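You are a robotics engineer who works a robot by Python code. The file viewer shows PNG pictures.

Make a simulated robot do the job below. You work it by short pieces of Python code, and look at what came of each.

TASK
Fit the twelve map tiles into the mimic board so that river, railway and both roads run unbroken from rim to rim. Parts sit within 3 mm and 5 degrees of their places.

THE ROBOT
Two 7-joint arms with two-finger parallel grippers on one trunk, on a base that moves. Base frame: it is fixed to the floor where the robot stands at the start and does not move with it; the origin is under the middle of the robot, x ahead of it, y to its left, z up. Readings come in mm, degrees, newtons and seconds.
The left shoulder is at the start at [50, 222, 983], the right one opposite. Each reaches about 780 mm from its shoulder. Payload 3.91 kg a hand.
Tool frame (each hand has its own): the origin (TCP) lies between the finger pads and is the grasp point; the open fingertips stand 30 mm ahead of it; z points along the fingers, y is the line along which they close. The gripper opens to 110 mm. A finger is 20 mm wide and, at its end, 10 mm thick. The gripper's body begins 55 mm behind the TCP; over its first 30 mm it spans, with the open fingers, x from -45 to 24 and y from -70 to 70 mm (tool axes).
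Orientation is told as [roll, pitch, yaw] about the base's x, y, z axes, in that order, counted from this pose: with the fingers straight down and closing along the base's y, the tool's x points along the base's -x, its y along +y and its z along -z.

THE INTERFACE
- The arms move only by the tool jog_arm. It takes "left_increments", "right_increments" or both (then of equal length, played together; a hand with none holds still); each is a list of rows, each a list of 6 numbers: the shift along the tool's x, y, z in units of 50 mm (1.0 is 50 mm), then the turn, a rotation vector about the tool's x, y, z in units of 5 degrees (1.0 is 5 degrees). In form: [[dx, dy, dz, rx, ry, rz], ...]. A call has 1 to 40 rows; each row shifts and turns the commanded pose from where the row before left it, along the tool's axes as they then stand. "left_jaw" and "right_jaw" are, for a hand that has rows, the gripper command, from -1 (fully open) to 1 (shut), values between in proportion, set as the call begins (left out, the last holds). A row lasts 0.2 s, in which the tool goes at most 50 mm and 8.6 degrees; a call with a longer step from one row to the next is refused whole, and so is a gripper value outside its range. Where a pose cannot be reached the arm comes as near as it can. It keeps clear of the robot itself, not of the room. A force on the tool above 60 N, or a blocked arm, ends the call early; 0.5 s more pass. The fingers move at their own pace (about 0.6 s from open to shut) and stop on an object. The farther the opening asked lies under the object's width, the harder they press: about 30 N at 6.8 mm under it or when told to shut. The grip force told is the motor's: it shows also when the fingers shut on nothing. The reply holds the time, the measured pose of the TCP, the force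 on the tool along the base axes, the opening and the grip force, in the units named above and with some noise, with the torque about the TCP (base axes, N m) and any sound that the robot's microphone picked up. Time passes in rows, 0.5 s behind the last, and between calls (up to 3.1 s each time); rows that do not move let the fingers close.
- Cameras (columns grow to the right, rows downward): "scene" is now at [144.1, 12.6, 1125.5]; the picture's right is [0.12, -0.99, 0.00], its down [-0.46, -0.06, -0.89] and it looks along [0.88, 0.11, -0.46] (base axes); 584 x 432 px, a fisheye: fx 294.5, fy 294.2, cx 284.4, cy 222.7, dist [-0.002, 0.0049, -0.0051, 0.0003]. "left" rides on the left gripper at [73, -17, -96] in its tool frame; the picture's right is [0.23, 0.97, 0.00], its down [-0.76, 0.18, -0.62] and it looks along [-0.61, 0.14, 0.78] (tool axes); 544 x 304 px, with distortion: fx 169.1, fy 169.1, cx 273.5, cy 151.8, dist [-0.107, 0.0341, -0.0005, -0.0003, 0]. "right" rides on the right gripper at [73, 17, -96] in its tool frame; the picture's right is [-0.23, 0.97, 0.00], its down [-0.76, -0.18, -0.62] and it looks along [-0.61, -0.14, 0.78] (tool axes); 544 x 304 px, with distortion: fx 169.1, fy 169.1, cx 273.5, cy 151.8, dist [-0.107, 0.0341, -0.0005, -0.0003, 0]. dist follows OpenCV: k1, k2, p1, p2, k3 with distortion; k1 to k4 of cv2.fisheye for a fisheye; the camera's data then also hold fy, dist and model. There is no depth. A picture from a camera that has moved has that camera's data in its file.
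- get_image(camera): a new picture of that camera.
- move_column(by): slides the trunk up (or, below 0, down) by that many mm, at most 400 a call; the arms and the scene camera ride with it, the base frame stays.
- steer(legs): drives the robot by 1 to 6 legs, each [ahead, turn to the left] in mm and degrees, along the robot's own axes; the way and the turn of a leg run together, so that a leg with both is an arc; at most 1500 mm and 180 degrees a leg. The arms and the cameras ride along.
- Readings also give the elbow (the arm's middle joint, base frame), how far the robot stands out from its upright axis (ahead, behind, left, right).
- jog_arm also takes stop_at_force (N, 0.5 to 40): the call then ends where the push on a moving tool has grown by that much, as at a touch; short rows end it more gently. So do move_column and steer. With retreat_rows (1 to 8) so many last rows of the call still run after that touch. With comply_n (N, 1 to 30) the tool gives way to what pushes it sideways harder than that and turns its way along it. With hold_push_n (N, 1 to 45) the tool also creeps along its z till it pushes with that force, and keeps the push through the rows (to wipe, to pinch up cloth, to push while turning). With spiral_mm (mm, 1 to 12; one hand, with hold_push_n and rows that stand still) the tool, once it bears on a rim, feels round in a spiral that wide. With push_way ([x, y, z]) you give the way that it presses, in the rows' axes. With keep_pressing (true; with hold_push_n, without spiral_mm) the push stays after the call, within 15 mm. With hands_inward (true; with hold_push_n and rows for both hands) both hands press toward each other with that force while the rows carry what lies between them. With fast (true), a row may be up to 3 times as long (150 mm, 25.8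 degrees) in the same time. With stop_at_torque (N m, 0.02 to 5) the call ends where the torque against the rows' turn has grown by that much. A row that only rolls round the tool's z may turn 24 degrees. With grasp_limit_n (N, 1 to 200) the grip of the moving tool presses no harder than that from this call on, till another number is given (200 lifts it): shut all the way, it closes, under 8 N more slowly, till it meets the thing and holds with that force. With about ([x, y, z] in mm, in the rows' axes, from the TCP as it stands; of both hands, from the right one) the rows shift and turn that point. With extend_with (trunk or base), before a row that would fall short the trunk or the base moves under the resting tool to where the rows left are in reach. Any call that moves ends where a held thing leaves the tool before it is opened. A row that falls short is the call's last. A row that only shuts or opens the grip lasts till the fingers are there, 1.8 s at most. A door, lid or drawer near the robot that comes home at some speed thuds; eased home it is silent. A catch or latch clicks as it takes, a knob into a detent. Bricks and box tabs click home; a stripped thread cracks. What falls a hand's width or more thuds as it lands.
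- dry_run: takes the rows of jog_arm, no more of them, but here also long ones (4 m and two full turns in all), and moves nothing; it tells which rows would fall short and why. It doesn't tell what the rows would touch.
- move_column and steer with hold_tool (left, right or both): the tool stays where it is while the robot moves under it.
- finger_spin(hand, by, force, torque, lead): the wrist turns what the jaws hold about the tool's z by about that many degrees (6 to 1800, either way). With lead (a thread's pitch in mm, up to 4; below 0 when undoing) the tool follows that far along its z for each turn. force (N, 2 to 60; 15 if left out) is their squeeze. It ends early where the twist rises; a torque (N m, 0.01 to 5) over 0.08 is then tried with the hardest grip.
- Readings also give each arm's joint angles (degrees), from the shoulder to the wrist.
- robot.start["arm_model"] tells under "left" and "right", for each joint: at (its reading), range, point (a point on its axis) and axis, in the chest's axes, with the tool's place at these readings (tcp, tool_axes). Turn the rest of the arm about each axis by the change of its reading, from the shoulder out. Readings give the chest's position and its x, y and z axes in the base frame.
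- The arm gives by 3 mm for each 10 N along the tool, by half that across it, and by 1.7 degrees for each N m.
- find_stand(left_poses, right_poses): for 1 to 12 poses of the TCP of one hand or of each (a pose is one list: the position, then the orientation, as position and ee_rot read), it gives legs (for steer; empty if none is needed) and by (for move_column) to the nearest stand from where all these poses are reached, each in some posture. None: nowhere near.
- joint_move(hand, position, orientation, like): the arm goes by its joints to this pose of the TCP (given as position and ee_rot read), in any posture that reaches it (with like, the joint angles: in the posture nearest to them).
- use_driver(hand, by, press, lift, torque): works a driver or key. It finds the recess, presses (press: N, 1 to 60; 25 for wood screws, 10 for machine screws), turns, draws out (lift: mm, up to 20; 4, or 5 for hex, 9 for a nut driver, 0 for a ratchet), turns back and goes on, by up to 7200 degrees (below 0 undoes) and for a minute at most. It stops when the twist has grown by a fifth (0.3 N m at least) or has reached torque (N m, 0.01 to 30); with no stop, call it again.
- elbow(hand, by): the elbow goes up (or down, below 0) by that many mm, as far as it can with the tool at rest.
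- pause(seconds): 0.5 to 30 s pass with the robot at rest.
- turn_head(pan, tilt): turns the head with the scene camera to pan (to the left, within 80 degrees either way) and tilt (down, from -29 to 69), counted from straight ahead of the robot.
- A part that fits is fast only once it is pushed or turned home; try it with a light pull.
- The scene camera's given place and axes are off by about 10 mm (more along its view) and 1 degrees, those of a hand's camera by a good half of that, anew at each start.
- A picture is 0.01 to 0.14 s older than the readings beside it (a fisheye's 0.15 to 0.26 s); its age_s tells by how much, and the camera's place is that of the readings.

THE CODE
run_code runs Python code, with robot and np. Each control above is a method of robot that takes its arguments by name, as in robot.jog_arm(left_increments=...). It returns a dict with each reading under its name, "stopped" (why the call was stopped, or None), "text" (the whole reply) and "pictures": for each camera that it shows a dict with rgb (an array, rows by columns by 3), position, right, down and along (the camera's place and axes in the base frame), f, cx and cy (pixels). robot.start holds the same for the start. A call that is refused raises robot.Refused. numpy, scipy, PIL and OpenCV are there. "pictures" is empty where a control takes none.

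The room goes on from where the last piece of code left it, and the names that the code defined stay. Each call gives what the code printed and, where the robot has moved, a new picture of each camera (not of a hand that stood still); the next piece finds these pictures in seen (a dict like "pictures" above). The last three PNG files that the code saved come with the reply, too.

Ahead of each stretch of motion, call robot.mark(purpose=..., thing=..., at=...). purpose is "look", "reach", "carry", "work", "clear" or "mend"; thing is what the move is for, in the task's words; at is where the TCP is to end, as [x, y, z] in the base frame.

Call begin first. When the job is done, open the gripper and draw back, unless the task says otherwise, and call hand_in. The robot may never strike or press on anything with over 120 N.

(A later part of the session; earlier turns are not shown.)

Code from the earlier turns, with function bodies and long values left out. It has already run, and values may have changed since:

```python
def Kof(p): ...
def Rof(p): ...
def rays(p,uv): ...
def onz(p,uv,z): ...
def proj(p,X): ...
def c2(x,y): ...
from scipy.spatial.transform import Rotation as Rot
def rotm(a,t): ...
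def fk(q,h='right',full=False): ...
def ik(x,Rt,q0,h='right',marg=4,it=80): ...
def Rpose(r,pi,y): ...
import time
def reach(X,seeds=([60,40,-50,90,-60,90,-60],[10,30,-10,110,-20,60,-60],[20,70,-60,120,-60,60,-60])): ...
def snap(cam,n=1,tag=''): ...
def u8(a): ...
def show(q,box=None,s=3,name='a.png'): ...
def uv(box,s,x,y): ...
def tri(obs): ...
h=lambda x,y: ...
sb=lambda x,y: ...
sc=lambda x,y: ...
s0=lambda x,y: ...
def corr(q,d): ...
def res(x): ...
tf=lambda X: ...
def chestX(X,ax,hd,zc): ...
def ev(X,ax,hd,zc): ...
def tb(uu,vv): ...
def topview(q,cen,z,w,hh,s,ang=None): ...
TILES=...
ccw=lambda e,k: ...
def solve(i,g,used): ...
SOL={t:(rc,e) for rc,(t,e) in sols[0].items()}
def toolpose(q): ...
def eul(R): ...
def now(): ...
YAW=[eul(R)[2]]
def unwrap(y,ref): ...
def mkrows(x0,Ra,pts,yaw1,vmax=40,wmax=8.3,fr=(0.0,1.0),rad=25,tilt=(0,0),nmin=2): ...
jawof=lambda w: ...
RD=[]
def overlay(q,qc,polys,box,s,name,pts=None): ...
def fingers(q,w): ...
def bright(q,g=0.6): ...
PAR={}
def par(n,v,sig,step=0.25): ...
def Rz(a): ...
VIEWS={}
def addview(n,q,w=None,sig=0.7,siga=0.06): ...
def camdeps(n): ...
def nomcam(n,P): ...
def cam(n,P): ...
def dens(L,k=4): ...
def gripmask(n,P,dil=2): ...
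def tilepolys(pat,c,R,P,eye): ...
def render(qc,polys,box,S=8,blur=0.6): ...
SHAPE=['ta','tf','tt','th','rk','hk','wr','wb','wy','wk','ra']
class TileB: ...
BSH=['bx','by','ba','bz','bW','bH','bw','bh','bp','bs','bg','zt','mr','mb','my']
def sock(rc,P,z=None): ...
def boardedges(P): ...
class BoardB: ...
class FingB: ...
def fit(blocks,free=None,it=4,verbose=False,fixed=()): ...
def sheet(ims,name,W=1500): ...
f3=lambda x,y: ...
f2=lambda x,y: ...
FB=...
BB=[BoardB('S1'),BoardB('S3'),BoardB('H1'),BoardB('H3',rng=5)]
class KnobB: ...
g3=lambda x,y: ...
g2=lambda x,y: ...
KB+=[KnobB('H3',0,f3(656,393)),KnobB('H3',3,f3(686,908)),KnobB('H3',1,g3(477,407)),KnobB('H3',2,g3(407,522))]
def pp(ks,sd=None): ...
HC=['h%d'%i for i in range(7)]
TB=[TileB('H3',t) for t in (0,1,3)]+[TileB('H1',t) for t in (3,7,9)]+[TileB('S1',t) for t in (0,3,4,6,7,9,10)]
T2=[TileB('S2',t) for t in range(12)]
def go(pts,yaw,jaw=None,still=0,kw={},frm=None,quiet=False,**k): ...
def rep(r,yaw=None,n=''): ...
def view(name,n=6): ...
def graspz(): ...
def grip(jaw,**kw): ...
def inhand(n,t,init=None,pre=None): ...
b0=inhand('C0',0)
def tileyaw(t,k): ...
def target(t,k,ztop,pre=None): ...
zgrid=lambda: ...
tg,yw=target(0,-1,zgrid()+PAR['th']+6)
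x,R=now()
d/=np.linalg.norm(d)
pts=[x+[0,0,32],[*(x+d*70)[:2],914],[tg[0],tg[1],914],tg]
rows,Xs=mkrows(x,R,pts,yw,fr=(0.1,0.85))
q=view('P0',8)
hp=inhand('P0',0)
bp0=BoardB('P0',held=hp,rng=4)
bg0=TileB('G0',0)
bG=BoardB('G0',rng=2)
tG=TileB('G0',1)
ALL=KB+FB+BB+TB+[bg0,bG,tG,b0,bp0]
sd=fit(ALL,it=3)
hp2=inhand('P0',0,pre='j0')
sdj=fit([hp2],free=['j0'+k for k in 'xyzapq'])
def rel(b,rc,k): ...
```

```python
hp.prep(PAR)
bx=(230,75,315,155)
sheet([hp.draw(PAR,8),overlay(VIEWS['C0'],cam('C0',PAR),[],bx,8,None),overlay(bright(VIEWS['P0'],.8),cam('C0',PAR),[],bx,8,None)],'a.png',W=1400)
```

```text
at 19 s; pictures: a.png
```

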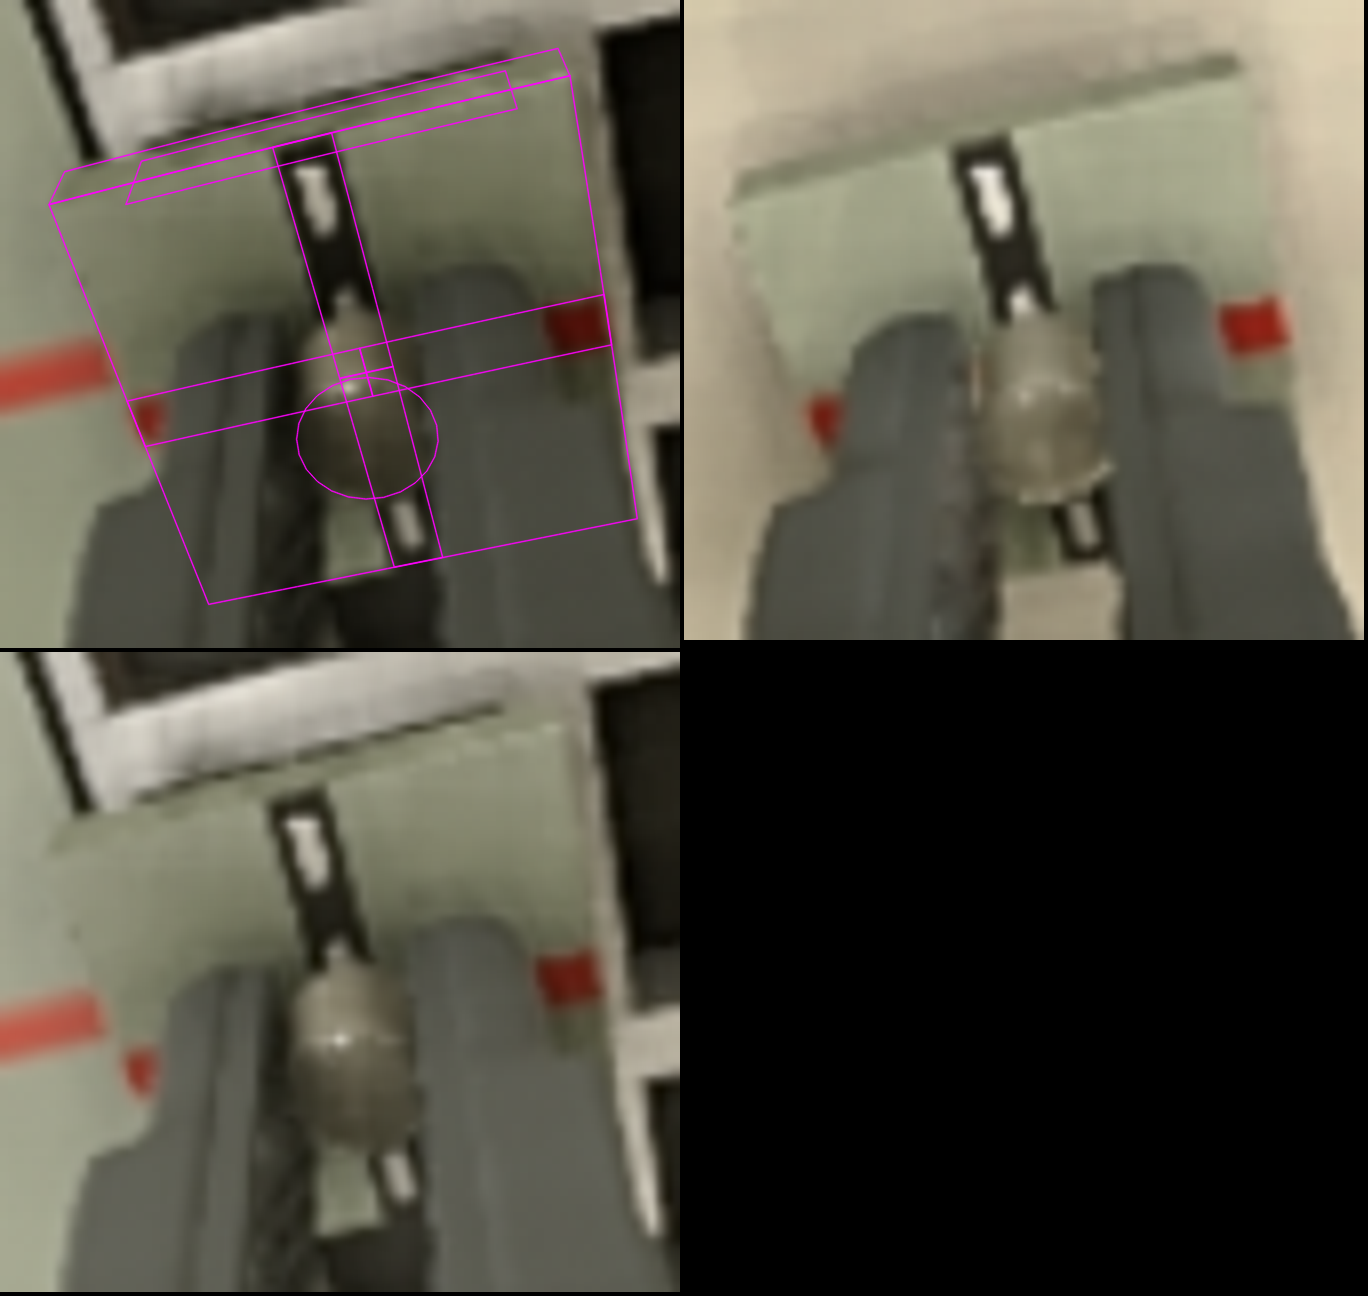

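```python
def seatz(): return zgrid()+PAR['tt']
def insert(t,k,n,hb,force=8,extra=2.0,bias=(0,0)):
    x,R=toolpose(nomcam(n,PAR)); c,Rt=hb.pose(PAR); foot=c-Rt[:,2]*PAR['th']
    d=sock(SOL[t][0],PAR,zgrid())-foot; d[:2]+=bias
    dyaw=unwrap(tileyaw(t,k)-np.degrees(np.arctan2(Rt[1,0],Rt[0,0])),0)
    down=c[2]-seatz()+extra
    rows=[[*(R.T@[d[0],d[1],-1.5]/50),0,0,-dyaw/5]]
    rem=down-1.5; m=int(np.ceil(rem/3.5))
    rows+=[[*(R.T@[0,0,-rem/m]/50),0,0,0]]*m
    rows=[[float(a) for a in r_] for r_ in rows]
    print('shift',d[:2].round(2),'dyaw',round(dyaw,2),'down',round(down,1))
    r=robot.jog_arm(right_increments=rows,stop_at_force=force); rep(r,None,len(rows)); return r
r=insert(0,-1,'P0',hp); print(r['text'])
q=view('I0'); hi=inhand('I0',0); bi=BoardB('I0',held=hi,rng=3)
fit([bi],free=['I0'+k for k in 'xyzabc'],it=3); rel(hi,(2,1),-1); hi.prep(PAR)
sheet([hi.draw(PAR,8),overlay(bright(q,.8),cam('I0',PAR),[],(200,50,350,170),6,None)],'a.png',W=1600)
```

```text
shift [ 0.24 -0.59] dyaw -0.07 down 19.7
rows 7 stopped None | cam tcp [896.5 475.2 872.3] [  -0.19   -0.13 -105.94] | read [894.6, 476.5, 873.0] F [0.2, -0.5, 1.7] T [-0.06, -0.03, -0.02] w 12.2 g 29.9
  q [74.4, 35.0, -95.2, 71.8, -97.9, 72.9, 1.4] chest z 1221.3 t 20.3 {}
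time_s: 20.3
left_position: [554.3, 864.7, 1275.2]
left_ee_rot: [0.0, 0.0, 36.9]
left_ft_force: [0.3, -0.7, 0.5]
left_ft_torque: [0.0, 0.0, 0.0]
left_gripper_width: 110.1
left_grasp_force: 0.1
left_joint angles: [120.0, 43.3, -90.9, 70.9, -74.8, 115.5, -149.0]
left_elbow: [300.2, 816.1, 1337.1]
right_position: [894.6, 476.5, 873.0]
right_ee_rot: [-0.3, -0.2, -105.9]
right_ft_force: [0.2, -0.5, 1.7]
right_ft_torque: [-0.06, -0.03, -0.02]
right_gripper_width: 12.2
right_grasp_force: 29.9
right_joint angles: [74.4, 35.0, -95.2, 71.8, -97.9, 72.9, 1.4]
right_elbow: [811.2, 216.3, 1150.3]
right joints allow a turn about the tool's z of: [170.0, -170.0]
trunk travel left (down, up): [-465.0, 17.0]
robot x, y, heading: [343.3, 340.1, 37.0]
stands out: [616.0, 293.0, 472.0, 441.0]
chest position: [344.8, 341.6, 1221.3]
chest axes: [[0.8001, 0.5999, 0.0002], [-0.5999, 0.8001, -0.0001], [-0.0002, 0.0, 1.0]]
head pan, tilt: [-35.0, 37.9]
foot vs socket (u,v,above grid) [ -0.26  -0.36 -12.5 ] top [-0.3  -0.43 -0.93] rpy [ 0.2  -0.12  0.11]
at 20 s; pictures: scene, right, a.png
```

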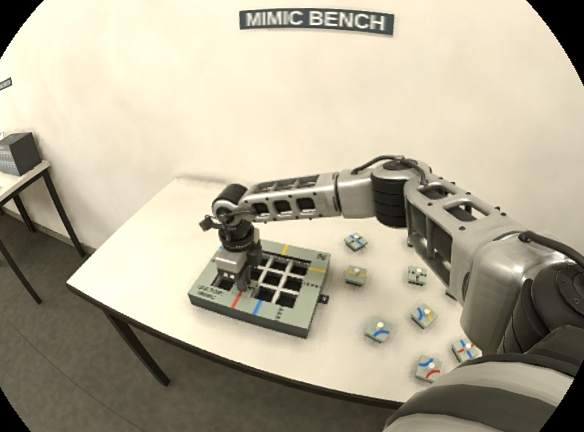

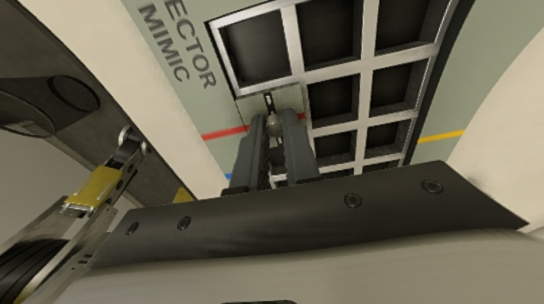

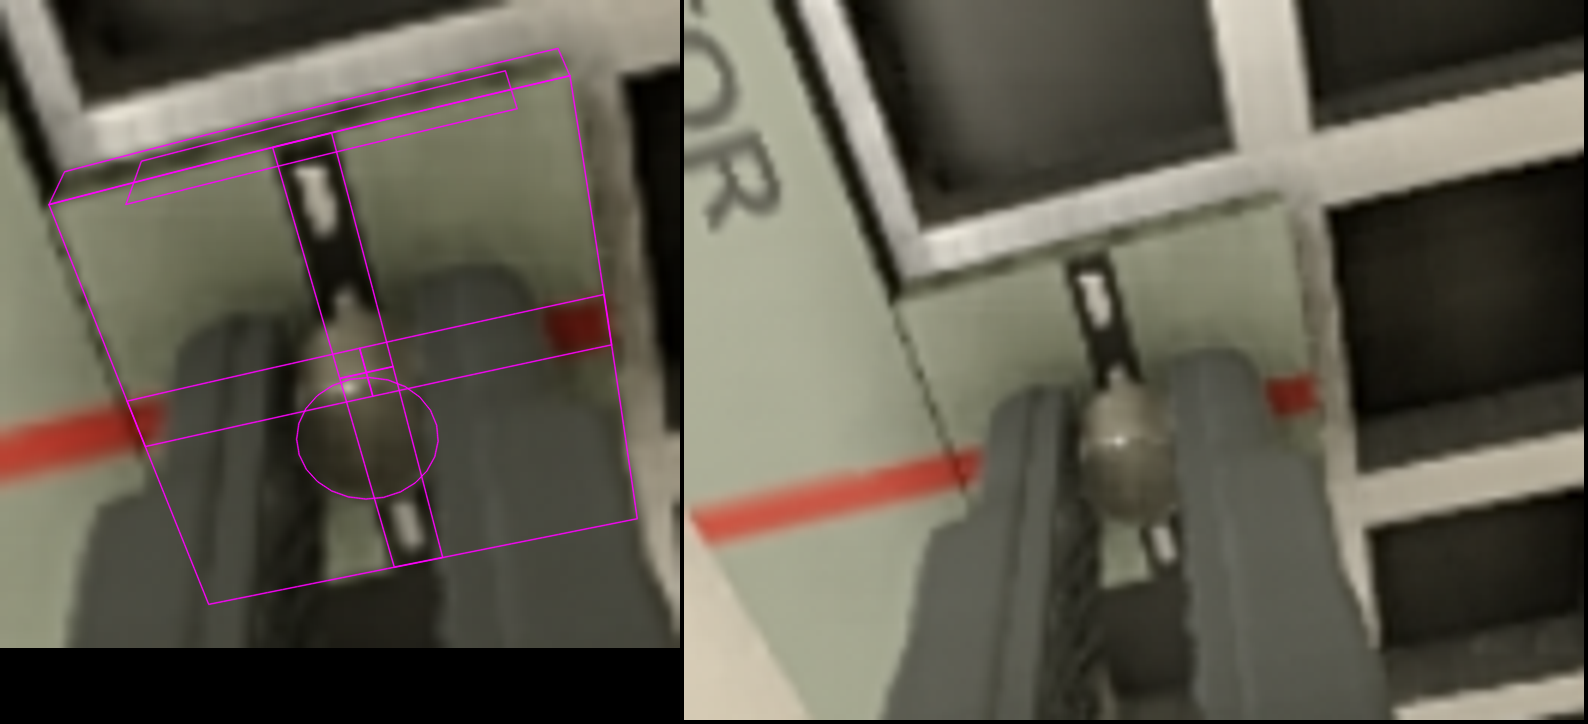

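```python
robot.mark(purpose='work',thing='map tile with red road crossing railway',at=[896,476,872])
r=robot.jog_arm(right_increments=[[0,0,0.03,0,0,0]]*3,stop_at_force=12); rep(r,None,3)
print([l for l in r['text'].split('\n') if not l.startswith(('left','right','chest','robot','trunk','stands','head'))])
q=view('I0b'); hi=inhand('I0b',0); bi2=BoardB('I0b',held=hi,rng=3)
fit([bi2],free=['I0b'+k for k in 'xyzabc'],it=3); rel(hi,(2,1),-1); hi.prep(PAR)
sheet([hi.draw(PAR,8)],'a.png',W=1600)
```

```text
rows 3 stopped None | cam tcp [896.6 475.3 872.3] [-8.0000e-02 -1.4000e-01 -1.0599e+02] | read [894.6, 476.5, 872.9] F [-0.7, -1.6, 9.2] T [-0.13, 0.0, 0.01] w 12.2 g 30.2
  q [74.3, 34.8, -95.2, 71.5, -98.0, 72.9, 1.4] chest z 1222.7 t 21.1 {}
['time_s: 21.1']
foot vs socket (u,v,above grid) [ -0.2   -0.29 -12.6 ] top [-0.29 -0.36 -1.03] rpy [ 0.19 -0.24  0.06]
at 21 s; pictures: scene, a.png
```

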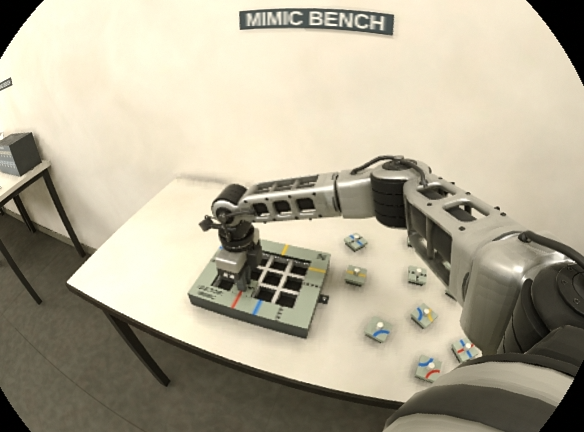

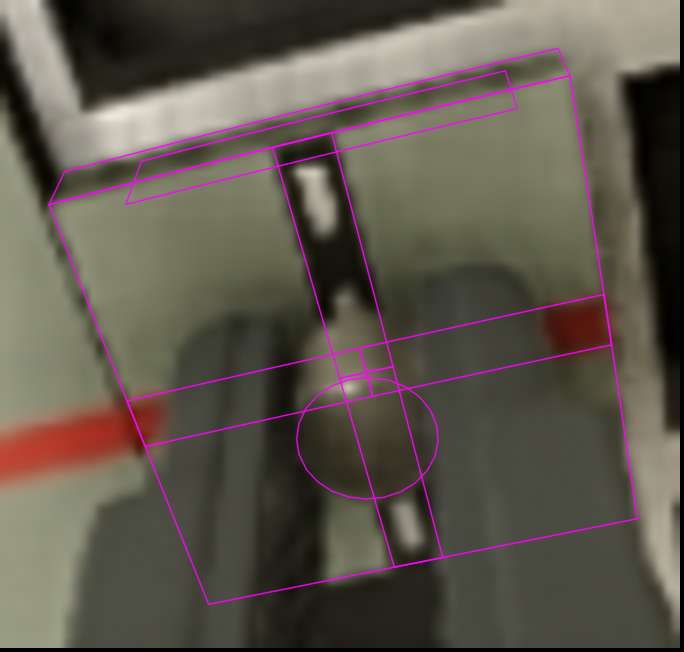

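```python
NAME={0:'map tile with red road crossing railway',1:'map tile with river bend and red road bend',2:'map tile with red road crossing river',3:'map tile with river bend',4:'map tile with river bend and yellow road bend',5:'map tile with railway bend and yellow road bend',6:'map tile with railway junction',7:'map tile with straight yellow road',8:'map tile with yellow road bend',9:'map tile with railway crossing river',10:'map tile with railway bend and red road bend',11:'map tile with railway bend'}
PLACED=[(2,1)]; LEFT=list(range(1,12)); LAST=[0]
ALL+= [bi]
fl=lambda a:[float(round(b,1)) for b in a]
def check(rows):
    t=robot.dry_run(right_increments=rows)['text']
    if t.strip()!='every row is in reach': raise RuntimeError(t)
def release(unload):
    x,R=now()
    robot.mark(purpose='clear',thing=NAME[LAST[0]],at=fl(x+[0,0,20]))
    r=robot.jog_arm(right_increments=[[0,0,-unload/50,0,0,0]],right_jaw=jawof(36)); rep(r,None,1)
def reach_to(t,yaw=None,hz=905,hz2=893,gap=1.6):
    yaw=YAW[0] if yaw is None else yaw
    x,R=now(); tg=np.array([PAR['t%dx'%t],PAR['t%dy'%t],PAR['zt']+PAR['th']+gap+30])
    pts=([[x[0],x[1],hz]] if x[2]<hz-8 else [])+[[tg[0],tg[1],hz2],tg]
    rows,Xs=mkrows(x,R,pts,yaw,fr=(0.15,0.85),vmax=42); check(rows)
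    robot.mark(purpose='reach',thing=NAME[t],at=fl(tg))
    r=robot.jog_arm(right_increments=rows); rep(r,yaw,len(rows))
    return look_tile(t)
def visible(n,t):
    qc=cam(n,PAR); c=np.array([PAR['t%dx'%t],PAR['t%dy'%t],PAR['zt']+PAR['th']])
    if (c-qc['position'])@qc['along']<30: return False
    w=proj(qc,c+np.array([[0,0,10],[20,0,0],[-20,0,0],[0,20,0],[0,-20,0]])); m=gripmask(n,PAR)
    return all(6<a<538 and 6<b<298 and np.hypot(a-273,b-152)<215 and m[int(b),int(a)]==0 for a,b in w)
def look_tile(t,sfx=''):
    n='G%d'%t+sfx; q=view(n); b=TileB(n,t)
    oth=[TileB(n,o) for o in LEFT if o!=t and visible(n,o)]
    prev=[a for a in ALL+T2 if (isinstance(a,(TileB,KnobB)) and a.t in [t]+[o.t for o in oth] and getattr(a,'kind','table')=='table')]
    old=[PAR['t%d%s'%(t,k)] for k in 'xya']
    fit([b]+oth+prev,free=[n+k for k in 'xyzabc']+['t%d%s'%(o.t,k) for o in [b]+oth for k in 'xya'],it=4)
    ALL.extend([b]+oth)
    x,R=toolpose(nomcam(n,PAR)); off=R.T@(b.pose(PAR)[0]-x)
    print('tile in tool',off.round(2),'change',np.round([PAR['t%d%s'%(t,k)]-o for k,o in zip('xya',old)],2),'rms',round(b.rms,1),'others',[(o.t,round(float(o.rms),1)) for o in oth]); pp([n+k for k in 'xyzabc'])
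    sheet([a.draw(PAR,6) for a in [b]+oth],'a.png')
    return off
release(5.0)
q=view('R0'); 
off=reach_to(1)
```

```text
rows 1 stopped None | cam tcp [896.1 475.  873.5] [  -0.2     0.23 -105.97] | read [896.4, 476.3, 873.3] F [-0.4, -0.6, 0.9] T [-0.04, 0.0, -0.04] w 36.1 g 0.0
  q [74.3, 35.3, -95.1, 72.0, -98.0, 72.5, 1.4] chest z 1222.3 t 21.9 {}
rows 17 stopped None | cam tcp [697.3  84.7 852.5] [ 7.0000e-02  8.0000e-02 -1.0589e+02] | read [696.1, 85.2, 853.5] F [0.3, -0.4, 2.6] T [0.0, 0.1, 0.02] w 36.1 g 0.3
  q [63.3, 112.2, -121.0, 132.1, -127.6, 43.8, -3.8] chest z 1224.5 t 25.6 {}
tile in tool [-1.39 -0.91 33.95] change [ 0.02 -0.04  0.07] rms 14.7 others []
G1x=1.54 G1y=1.20 G1z=1.32 G1a=-0.05 G1b=-0.02 G1c=0.01
at 26 s; pictures: scene, right, a.png
```

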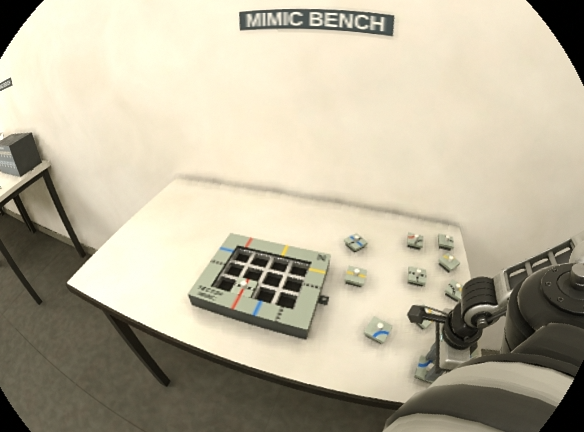

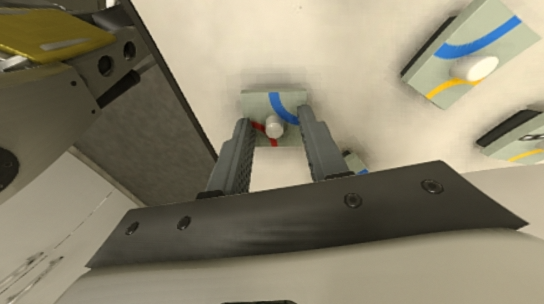

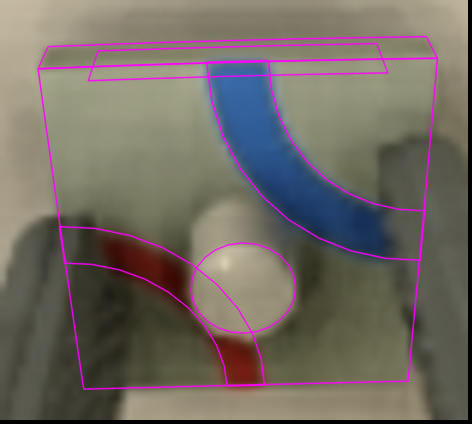

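```python
def close(t,off):
    r=grip(1.0); n='C%d'%t; q=view(n); pre='i%d'%t
    b=inhand(n,t); b.inner=False
    par(pre+'x',-off[0],1.0); par(pre+'y',-0.3,0.6); par(pre+'z',-off[2],0.7); par(pre+'p',0,.3,.6); par(pre+'q',0,.3,.6)
    a0=PAR[pre+'a']
    sd=fit([b],free=[pre+k for k in 'xyzapq'],it=5); pp([pre+k for k in 'xyzapq'],sd); print('turned by',round(PAR[pre+'a']-a0,2),'rms',round(b.rms,1))
    assert 11<r['right_gripper_width']<13.5
    LEFT.remove(t); LAST[0]=t
    sheet([b.draw(PAR,8)],'a.png'); return b
off=look_tile(1,'b')
b=close(1,off)
```

```text
tile in tool [-1.27 -0.89 33.72] change [-0.02 -0.01  0.  ] rms 14.6 others []
G1bx=1.41 G1by=0.94 G1bz=1.18 G1ba=-0.01 G1bb=-0.07 G1bc=-0.04
rows 1 stopped None | cam tcp [696.8  87.1 854.5] [-4.0000e-02  7.0000e-02 -1.0596e+02] | read [697.2, 86.1, 854.3] F [-0.8, -0.7, 6.8] T [0.0, 0.06, -0.02] w 12.5 g 29.9
  q [63.2, 112.3, -120.8, 132.2, -127.3, 43.9, -4.1] chest z 1224.5 t 26.2 {'left_mean force': [-0.27, 0.02, 0.14], 'right_mean force': [-0.46, -0.13, 5.58]}
i1x=0.95(0.14) i1y=-0.21(0.08) i1z=-34.29(0.27) i1a=79.45(0.19) i1p=-0.09(0.27) i1q=0.19(0.22)
turned by 1.26 rms 10.5
at 26 s; pictures: scene, right, a.png
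```

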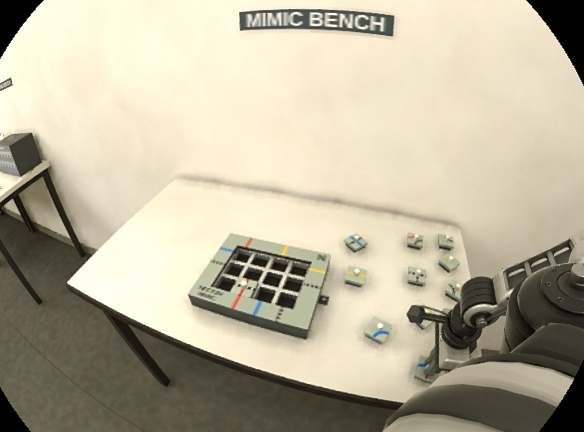

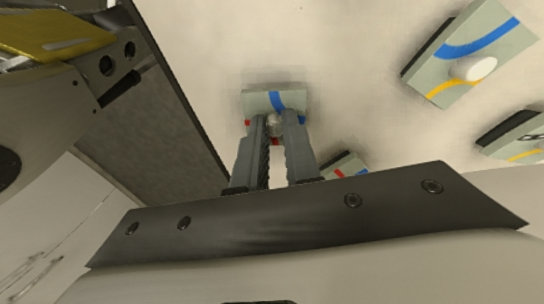

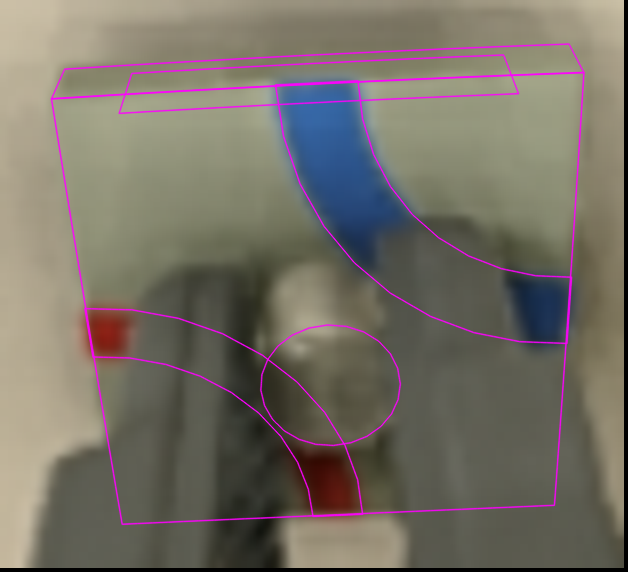

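```python
def carry(t,k,dy=0,clear=11,hov=5.5):
    pre='i%d'%t
    tg,yw=target(t,k,zgrid()+PAR['th']+hov)
    yw=unwrap(yw,YAW[0]+dy)
    zc=PAR['bz']+PAR['hk']+clear+PAR['th']-PAR[pre+'z']
    x,R=now(); d=tg-x; d[2]=0; L=np.linalg.norm(d); d/=L
    pts=[x+[0,0,34],[*(x+d*min(75,L*.45))[:2],zc],[tg[0],tg[1],zc],tg]
    rows,Xs=mkrows(x,R,pts,yw,fr=(0.12,0.85),vmax=42); check(rows)
    robot.mark(purpose='carry',thing=NAME[t],at=fl(target(t,k,seatz())[0]))
    r=robot.jog_arm(right_increments=rows); rep(r,yw,len(rows))
    return look_board(t,k,'P%d'%t)
def look_board(t,k,n):
    q=view(n,8); hb=inhand(n,t); bb=BoardB(n,placed=PLACED,held=hb,rng=5)
    fit([bb],free=[n+a for a in 'xyzabc'],it=2); bb.rng=2
    fit([bb],free=[n+a for a in 'xyzabc'],it=2); ALL.append(bb)
    pp([n+a for a in 'xyzabc']); print('edges',len(bb.idx),'rms',round(bb.rms,2)); rel(hb,SOL[t][0],k); hb.prep(PAR)
    sheet([bb.draw(PAR,3),hb.draw(PAR,7)],'a.png',W=1700); return hb
hb=carry(1,-1,-77)
```

```text
rows 17 stopped None | cam tcp [946.1 460.3 888.7] [3.5000e-01 1.0000e-02 1.7521e+02] | read [947.3, 459.5, 888.3] F [-0.4, -0.1, 0.4] T [0.0, -0.01, 0.0] w 12.5 g 30.0
  q [75.6, 34.3, -93.3, 60.7, -95.2, 74.6, 69.3] chest z 1223.5 t 30.0 {}
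P1x=2.04 P1y=-1.65 P1z=-0.43 P1a=-0.03 P1b=-0.00 P1c=-0.09
edges 342 rms 0.24
foot vs socket (u,v,above grid) [ 3.58 -2.67  1.19] top [ 3.49 -2.58 12.76] rpy [-0.24 -0.26  0.02]
at 30 s; pictures: scene, right, a.png
```

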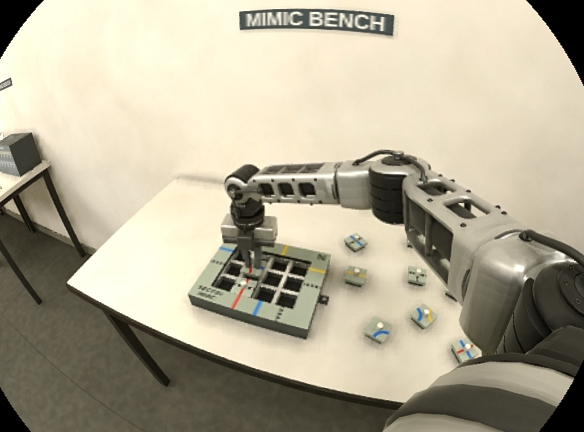

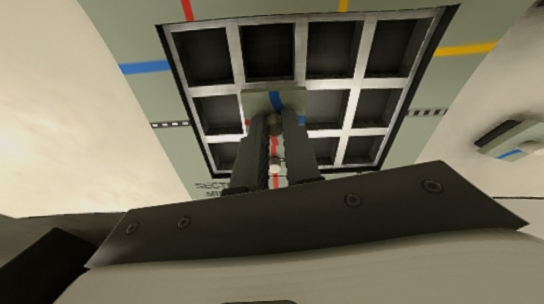

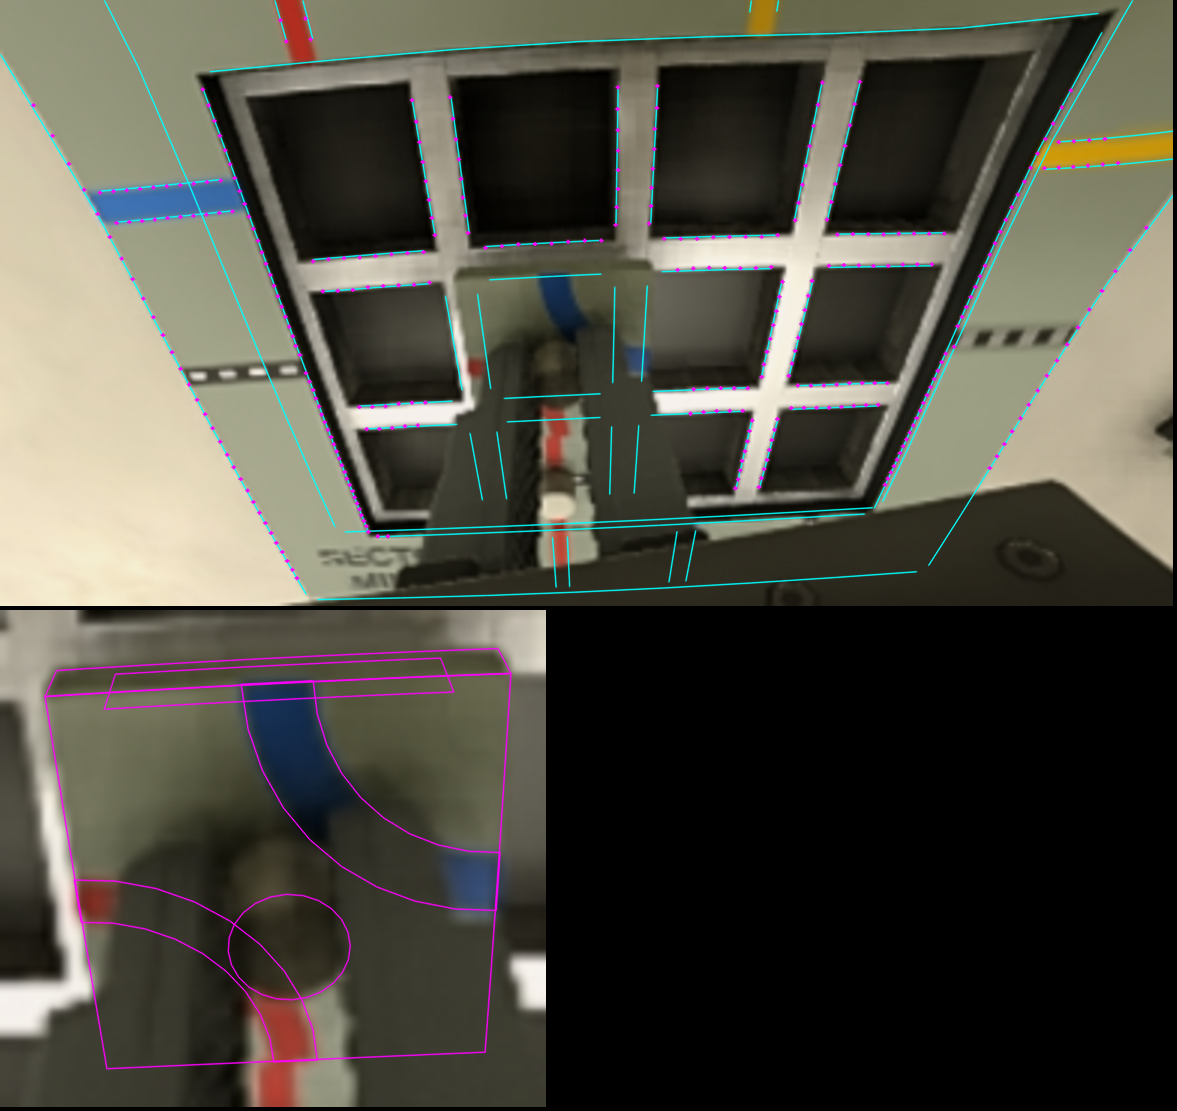

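```python
def insert(t,k,n,hb,force=8,extra=4.5,bias=(0,0)):
    x,R=toolpose(nomcam(n,PAR)); c,Rt=hb.pose(PAR); foot=c-Rt[:,2]*PAR['th']
    d=sock(SOL[t][0],PAR,zgrid())-foot; d[:2]+=bias; hgt=-d[2]
    dyaw=unwrap(tileyaw(t,k)-np.degrees(np.arctan2(Rt[1,0],Rt[0,0])),0)
    down=c[2]-(PAR['bz']-0.9)+extra
    d1=float(np.clip(hgt-2.5,0,6))
    rows=[[*(R.T@[d[0]*.75,d[1]*.75,-d1*.4]/50),0,0,-dyaw*.75/5],[*(R.T@[d[0]*.25,d[1]*.25,-d1*.6]/50),0,0,-dyaw*.25/5]]
    rem=down-d1
    for s_ in (1.5,2.5): rows.append([*(R.T@[0,0,-s_]/50),0,0,0]); rem-=s_
    m=int(np.ceil(rem/4)); rows+=[[*(R.T@[0,0,-rem/m]/50),0,0,0]]*m
    rows=[[float(a) for a in r_] for r_ in rows]
    print('shift',d[:2].round(2),'dyaw',round(dyaw,2),'down',round(down,1))
    r=robot.jog_arm(right_increments=rows,stop_at_force=force); rep(r,None,len(rows))
    return look_board(t,k,'I%d'%t+('' if 'I%d'%t not in VIEWS else str(len(VIEWS))))
hi=insert(1,-1,'P1',hb)
```

```text
shift [-2.74  3.53] dyaw -0.02 down 18.2
rows 8 stopped None | cam tcp [943.4 463.8 873.7] [2.5000e-01 9.0000e-02 1.7504e+02] | read [944.0, 463.1, 873.1] F [-1.4, -1.7, 4.8] T [0.03, 0.05, -0.02] w 12.5 g 30.4
  q [74.0, 32.9, -93.5, 59.1, -95.6, 73.0, 69.2] chest z 1224.4 t 31.9 {}
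I1x=1.06 I1y=-1.15 I1z=-0.17 I1a=0.01 I1b=0.01 I1c=0.01
edges 317 rms 0.25
foot vs socket (u,v,above grid) [ -1.03   0.26 -13.48] top [-1.14  0.3  -1.92] rpy [-0.09 -0.29 -0.05]
at 32 s; pictures: scene, right, a.png
```

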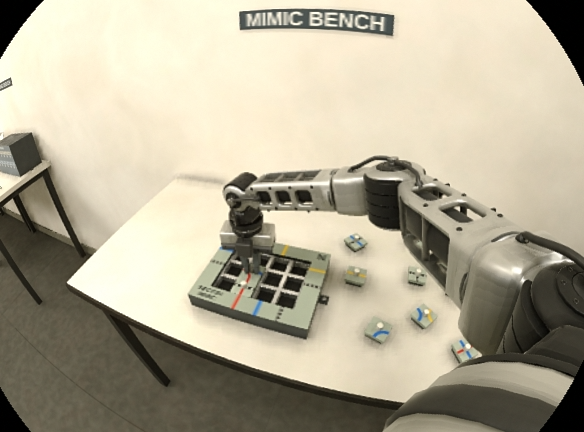

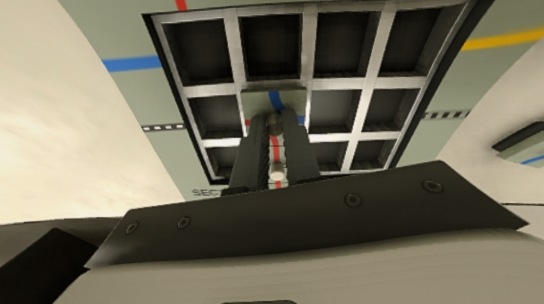

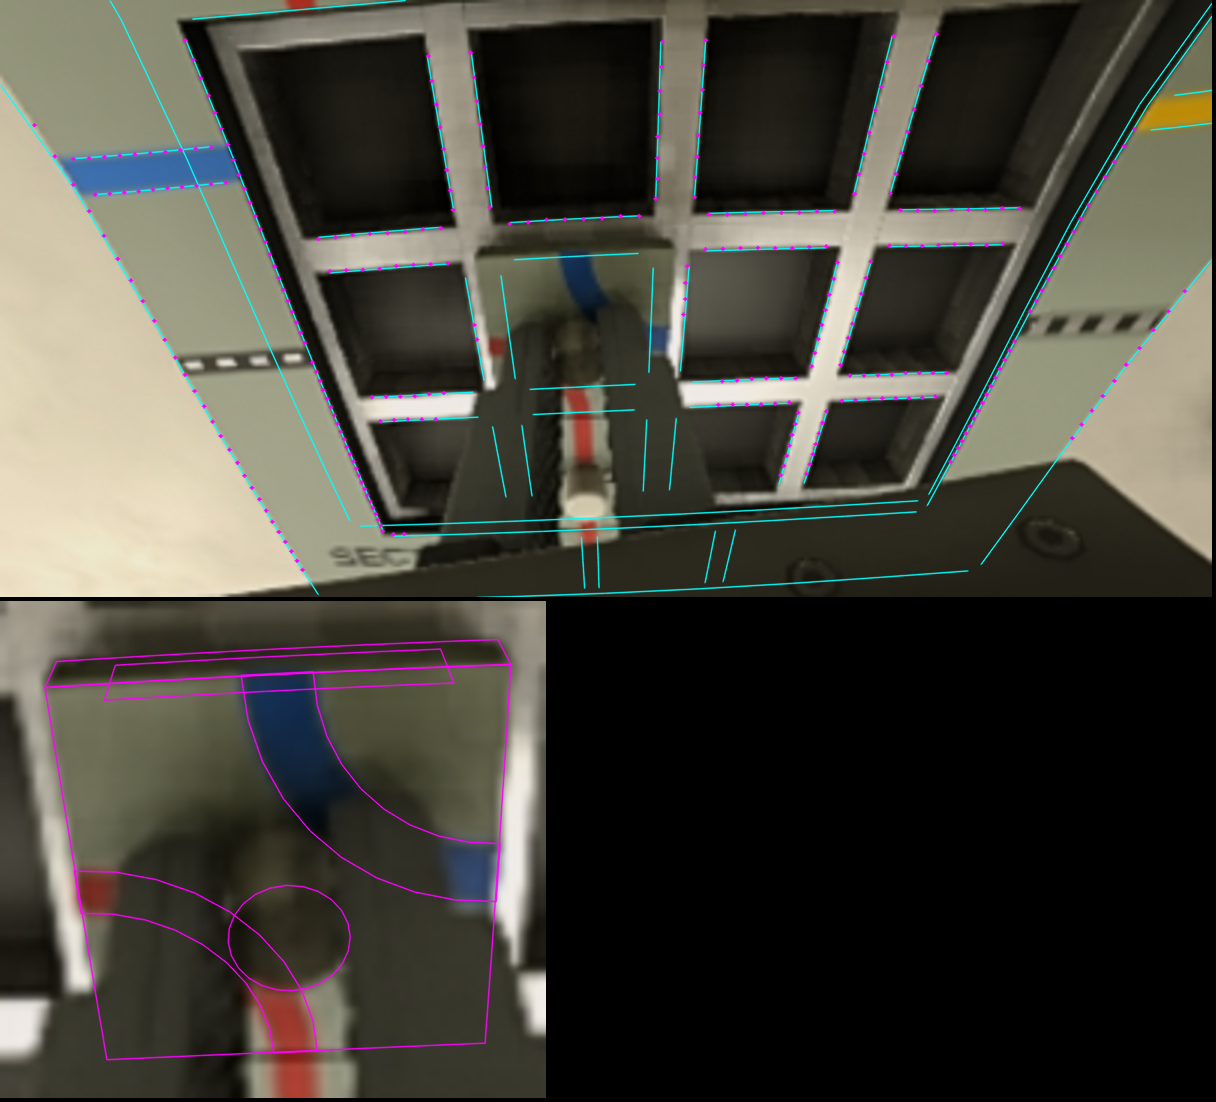

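```python
PLACED.append((1,1))
t0=time.time()
par('bp',50,0.03); 
sd=fit(ALL,it=2)
pp(HC+BSH+['fw','fx'],sd); pp(SHAPE,sd)
for n in VIEWS:
    if VIEWS[n]['cam']=='right': pp([n+k for k in 'xyzabc'])
print(time.time()-t0)
for t,k,n in ((0,-1,'I0'),(1,-1,'I1')):
    b=inhand('C%d'%t,t); b.inner=False
    sd=fit([b],free=['i%d'%t+a for a in 'xyzapq'],it=3); pp(['i%d'%t+a for a in 'xyzapq'],sd)
    rel(inhand(n,t),SOL[t][0],k)
for r in RD:
    x,R=fk(r['right_joint angles']); Rc=np.array(r['chest axes']).T
    print((Rc@x+r['chest position']).round(1),r['right_position'],eul(Rc@R).round(2),r['right_ee_rot'])
```

```text
h0=-1.67(0.09) h1=3.84(0.09) h2=11.84(0.10) h3=0.12(0.02) h4=0.26(0.02) h5=0.41(0.02) h6=-0.07(0.04) bx=937.36(0.27) by=438.41(0.25) ba=-15.41(0.04) bz=840.83(0.28) bW=140.39(0.15) bH=115.21(0.15) bw=100.14(0.13) bh=75.14(0.13) bp=49.98(0.03) bs=20.32(0.03) bg=9.21(0.11) zt=798.79(0.25) mr=5.81(0.26) mb=7.35(0.18) my=5.68(0.26) fw=0.54(0.16) fx=9.36(0.18)
ta=24.48(0.03) tf=19.78(0.04) tt=8.62(0.06) th=20.71(0.07) rk=6.61(0.03) hk=13.15(0.06) wr=5.62(0.04) wb=7.52(0.05) wy=7.84(0.39) wk=5.56(0.08) ra=24.65(0.04)
H1x=-0.24 H1y=0.02 H1z=-0.47 H1a=0.02 H1b=0.01 H1c=0.03
H3x=-0.80 H3y=0.03 H3z=0.60 H3a=-0.06 H3b=0.05 H3c=0.05
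G0x=-1.11 G0y=0.33 G0z=-0.48 G0a=0.06 G0b=-0.03 G0c=-0.01
C0x=0.00 C0y=0.00 C0z=0.00 C0a=0.00 C0b=0.00 C0c=0.00
P0x=-0.73 P0y=0.29 P0z=-0.36 P0a=-0.01 P0b=0.04 P0c=0.02
I0x=-0.49 I0y=0.60 I0z=0.22 I0a=-0.03 I0b=0.01 I0c=-0.01
I0bx=0.11 I0by=0.26 I0bz=0.32 I0ba=-0.03 I0bb=-0.01 I0bc=-0.04
R0x=0.00 R0y=0.00 R0z=0.00 R0a=0.00 R0b=0.00 R0c=0.00
G1x=1.02 G1y=0.80 G1z=0.83 G1a=0.01 G1b=0.04 G1c=-0.02
G1bx=0.87 G1by=0.81 G1bz=0.71 G1ba=-0.01 G1bb=0.01 G1bc=0.01
C1x=0.00 C1y=0.00 C1z=0.00 C1a=0.00 C1b=0.00 C1c=0.00
P1x=1.55 P1y=-1.38 P1z=-0.52 P1a=-0.03 P1b=0.00 P1c=-0.05
I1x=0.55 I1y=-0.83 I1z=-0.28 I1a=0.00 I1b=0.01 I1c=0.05
17.385456323623657
i0x=0.24(0.12) i0y=-0.31(0.07) i0z=-32.44(0.28) i0a=0.57(0.19) i0p=0.33(0.51) i0q=0.55(0.47)
foot vs socket (u,v,above grid) [ -0.18  -0.11 -12.18] top [-0.23 -0.25 -0.68] rpy [ 0.38 -0.14  0.03]
i1x=0.89(0.12) i1y=-0.24(0.07) i1z=-34.38(0.24) i1a=79.41(0.18) i1p=-0.09(0.27) i1q=0.22(0.22)
foot vs socket (u,v,above grid) [ -0.88   0.3  -13.27] top [-1.    0.33 -1.76] rpy [-0.11 -0.32 -0.08]
[710.4 220.5 902.2] [712.4, 219.0, 903.6] [ -0.08  -0.16 -15.59] [-0.1, -0.1, -15.6]
[717.4 221.  852.2] [718.9, 219.1, 852.0] [ -0.11  -0.09 -13.26] [-0.2, -0.1, -13.3]
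[717.6 221.2 852.7] [718.9, 219.1, 852.3] [ -0.02  -0.12 -13.28] [-0.1, -0.1, -13.3]
[894.2 478.7 890.7] [896.1, 476.3, 890.9] [  -0.26   -0.14 -105.96] [-0.3, -0.1, -106.0]
[894.3 477.2 872.7] [894.6, 476.5, 873.0] [  -0.15   -0.22 -105.98] [-0.3, -0.2, -105.9]
[895.4 476.  873.7] [894.6, 476.5, 872.9] [-2.0000e-02 -2.7000e-01 -1.0604e+02] [0.1, -0.2, -106.0]
[897.4 474.5 873.4] [896.4, 476.3, 873.3] [  -0.15    0.18 -106.07] [-0.2, 0.2, -106.0]
[696.6  86.9 853.1] [696.1, 85.2, 853.5] [   0.17    0.15 -105.97] [0.2, 0.1, -105.8]
[696.1  87.2 853.9] [697.2, 86.1, 854.3] [ 6.0000e-02  1.2000e-01 -1.0588e+02] [0.1, 0.1, -105.8]
[947.7 459.6 888.7] [947.3, 459.5, 888.3] [3.9000e-01 8.0000e-02 1.7505e+02] [0.4, -0.1, 175.1]
[943.3 464.5 874.5] [944.0, 463.1, 873.1] [2.9000e-01 1.0000e-02 1.7513e+02] [0.3, 0.0, 175.1]
at 32 s; pictures: none, as the robot has not moved
```

```python
class Track:
    def __init__(s,x,R,sx=1.5,sa=0.2):
        s.x=np.array(x,float); s.R=R.copy(); s.C=np.diag([sx**2]*3+[np.radians(sa)**2]*3)
    def step(s,rows):
        for r in rows:
            d=s.R@np.array(r[:3])*50; s.x=s.x+d; s.R=s.R@Rot.from_rotvec(np.radians(np.array(r[3:])*5)).as_matrix()
            F=np.eye(6); F[:3,3:]=-np.array([[0,-d[2],d[1]],[d[2],0,-d[0]],[-d[1],d[0],0]]); s.C=F@s.C@F.T
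        s.C+=np.diag([.15**2]*3+[np.radians(.01)**2]*3)
    def meas(s,x,R,sx=1.1,sa=0.17):
        e=np.r_[x-s.x,Rot.from_matrix(R@s.R.T).as_rotvec()]
        K=s.C@np.linalg.inv(s.C+np.diag(np.r_[np.ones(3)*np.array(sx)**2,[np.radians(sa)**2]*3])); d=K@e
        print('  track err',e[:3].round(1),np.degrees(e[3:]).round(2))
        s.x=s.x+d[:3]; s.R=Rot.from_rotvec(d[3:]).as_matrix()@s.R; s.C=(np.eye(6)-K)@s.C
x,R=toolpose(nomcam('I1',PAR)); TR=Track(x-[0,0,3.0],R,1.5,0.2)
def jog(rows,yaw=None,**kw):
    r=robot.jog_arm(right_increments=rows,**kw); rep(r,yaw,len(rows))
    if r['stopped'] is None: TR.step(rows)
    else:
        x,R=now(); TR.x=(x+np.array(r['right_position']))/2-[0,0,0.3*r['right_ft_force'][2]]; TR.C[:3,:]=0; TR.C[:,:3]=0; TR.C[:3,:3]=np.eye(3)*2.**2
    return r
def grip(jaw,**kw): return jog([[0.]*6],right_jaw=jaw,**kw)
def release(unload):
    x,R=now()
    robot.mark(purpose='clear',thing=NAME[LAST[0]],at=fl(x+[0,0,20]))
    jog([[0,0,-unload/50,0,0,0]],right_jaw=jawof(36))
    x,R=now(); TR.meas((x+np.array(RD[-1]['right_position']))/2,R,1.3)
def reach_to(t,yaw=None,hz=905,hz2=893,gap=1.8,pre=None):
    yaw=YAW[0] if yaw is None else yaw
    x,R=TR.x,TR.R; tg=np.array([PAR['t%dx'%t],PAR['t%dy'%t],PAR['zt']+PAR['th']+gap+30])
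    pts=([[x[0],x[1],hz]] if x[2]<hz-8 else [])+[[tg[0],tg[1],hz2],tg]
    rows,Xs=mkrows(x,R,pts,yaw,fr=(0.15,0.85),vmax=42); check(rows)
    robot.mark(purpose='reach',thing=NAME[t],at=fl(tg))
    jog(rows,yaw); off=look_tile(t); TR.meas(*toolpose(nomcam('G%d'%t,PAR))); return off
def carry(t,k,dy=0,clear=11,hov=6.0):
    pre='i%d'%t
    tg,yw=target(t,k,zgrid()+PAR['th']+hov)
    yw=unwrap(yw,YAW[0]+dy)
    zc=PAR['bz']+PAR['hk']+clear+PAR['th']-PAR[pre+'z']
    x,R=TR.x,TR.R; d=tg-x; d[2]=0; L=np.linalg.norm(d); d/=L
    pts=[x+[0,0,34],[*(x+d*min(75,L*.45))[:2],zc],[tg[0],tg[1],zc],tg]
    rows,Xs=mkrows(x,R,pts,yw,fr=(0.12,0.85),vmax=42); check(rows)
    robot.mark(purpose='carry',thing=NAME[t],at=fl(target(t,k,seatz())[0]))
    jog(rows,yw); hb=look_board(t,k,'P%d'%t); TR.meas(*toolpose(nomcam('P%d'%t,PAR))); return hb
def insert(t,k,n,hb,force=10,extra=4.5,bias=(0,0)):
    x,R=toolpose(nomcam(n,PAR)); c,Rt=hb.pose(PAR); foot=c-Rt[:,2]*PAR['th']; R=TR.R
    d=sock(SOL[t][0],PAR,zgrid())-foot; d[:2]+=bias; hgt=-d[2]
    dyaw=unwrap(tileyaw(t,k)-np.degrees(np.arctan2(Rt[1,0],Rt[0,0])),0)
    down=c[2]-(PAR['bz']-1.2)+extra
    d1=float(np.clip(hgt-2.5,0,6))
    rows=[[*(R.T@[d[0]*.75,d[1]*.75,-d1*.4]/50),0,0,-dyaw*.75/5],[*(R.T@[d[0]*.25,d[1]*.25,-d1*.6]/50),0,0,-dyaw*.25/5]]
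    rem=down-d1
    for s_ in (1.5,2.5): rows.append([*(R.T@[0,0,-s_]/50),0,0,0]); rem-=s_
    m=int(np.ceil(rem/4)); rows+=[[*(R.T@[0,0,-rem/m]/50),0,0,0]]*m
    rows=[[float(a) for a in r_] for r_ in rows]
    print('shift',d[:2].round(2),'dyaw',round(dyaw,2),'down',round(down,1))
    jog(rows,stop_at_force=force)
    return look_board(t,k,'I%d'%t+('' if 'I%d'%t not in VIEWS else str(len(VIEWS))))
release(3.5)
off=reach_to(4)
```

```text
rows 1 stopped None | cam tcp [942.2 463.1 875.1] [3.0000e-01 3.0000e-02 1.7495e+02] | read [944.1, 463.6, 874.7] F [0.0, -0.8, 0.2] T [0.02, 0.03, 0.02] w 36.3 g 0.1
  q [74.1, 33.2, -93.5, 59.7, -95.7, 73.1, 69.7] chest z 1223.6 t 32.7 {}
  track err [-0.8  0.4  0.9] [-0.05  0.05 -0.14]
rows 16 stopped None | cam tcp [831.   63.4 852.5] [-3.0000e-02  9.0000e-02  1.7492e+02] | read [831.3, 62.4, 852.9] F [-0.5, -1.0, 8.6] T [-0.03, 0.1, -0.01] w 36.0 g 0.1
  q [66.1, 102.4, -108.4, 106.6, -98.2, 48.6, 48.4] chest z 1221.6 t 36.5 {}
tile in tool [ 0.34  1.24 33.06] change [ 0.66 -0.4  -0.85] rms 21.0 others [(3, 20.5)]
G4x=1.14 G4y=-1.45 G4z=0.17 G4a=-0.07 G4b=-0.06 G4c=-0.09
  track err [0.4 0.9 1.3] [-0.05 -0.15 -0.12]
at 36 s; pictures: scene, right, a.png
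```

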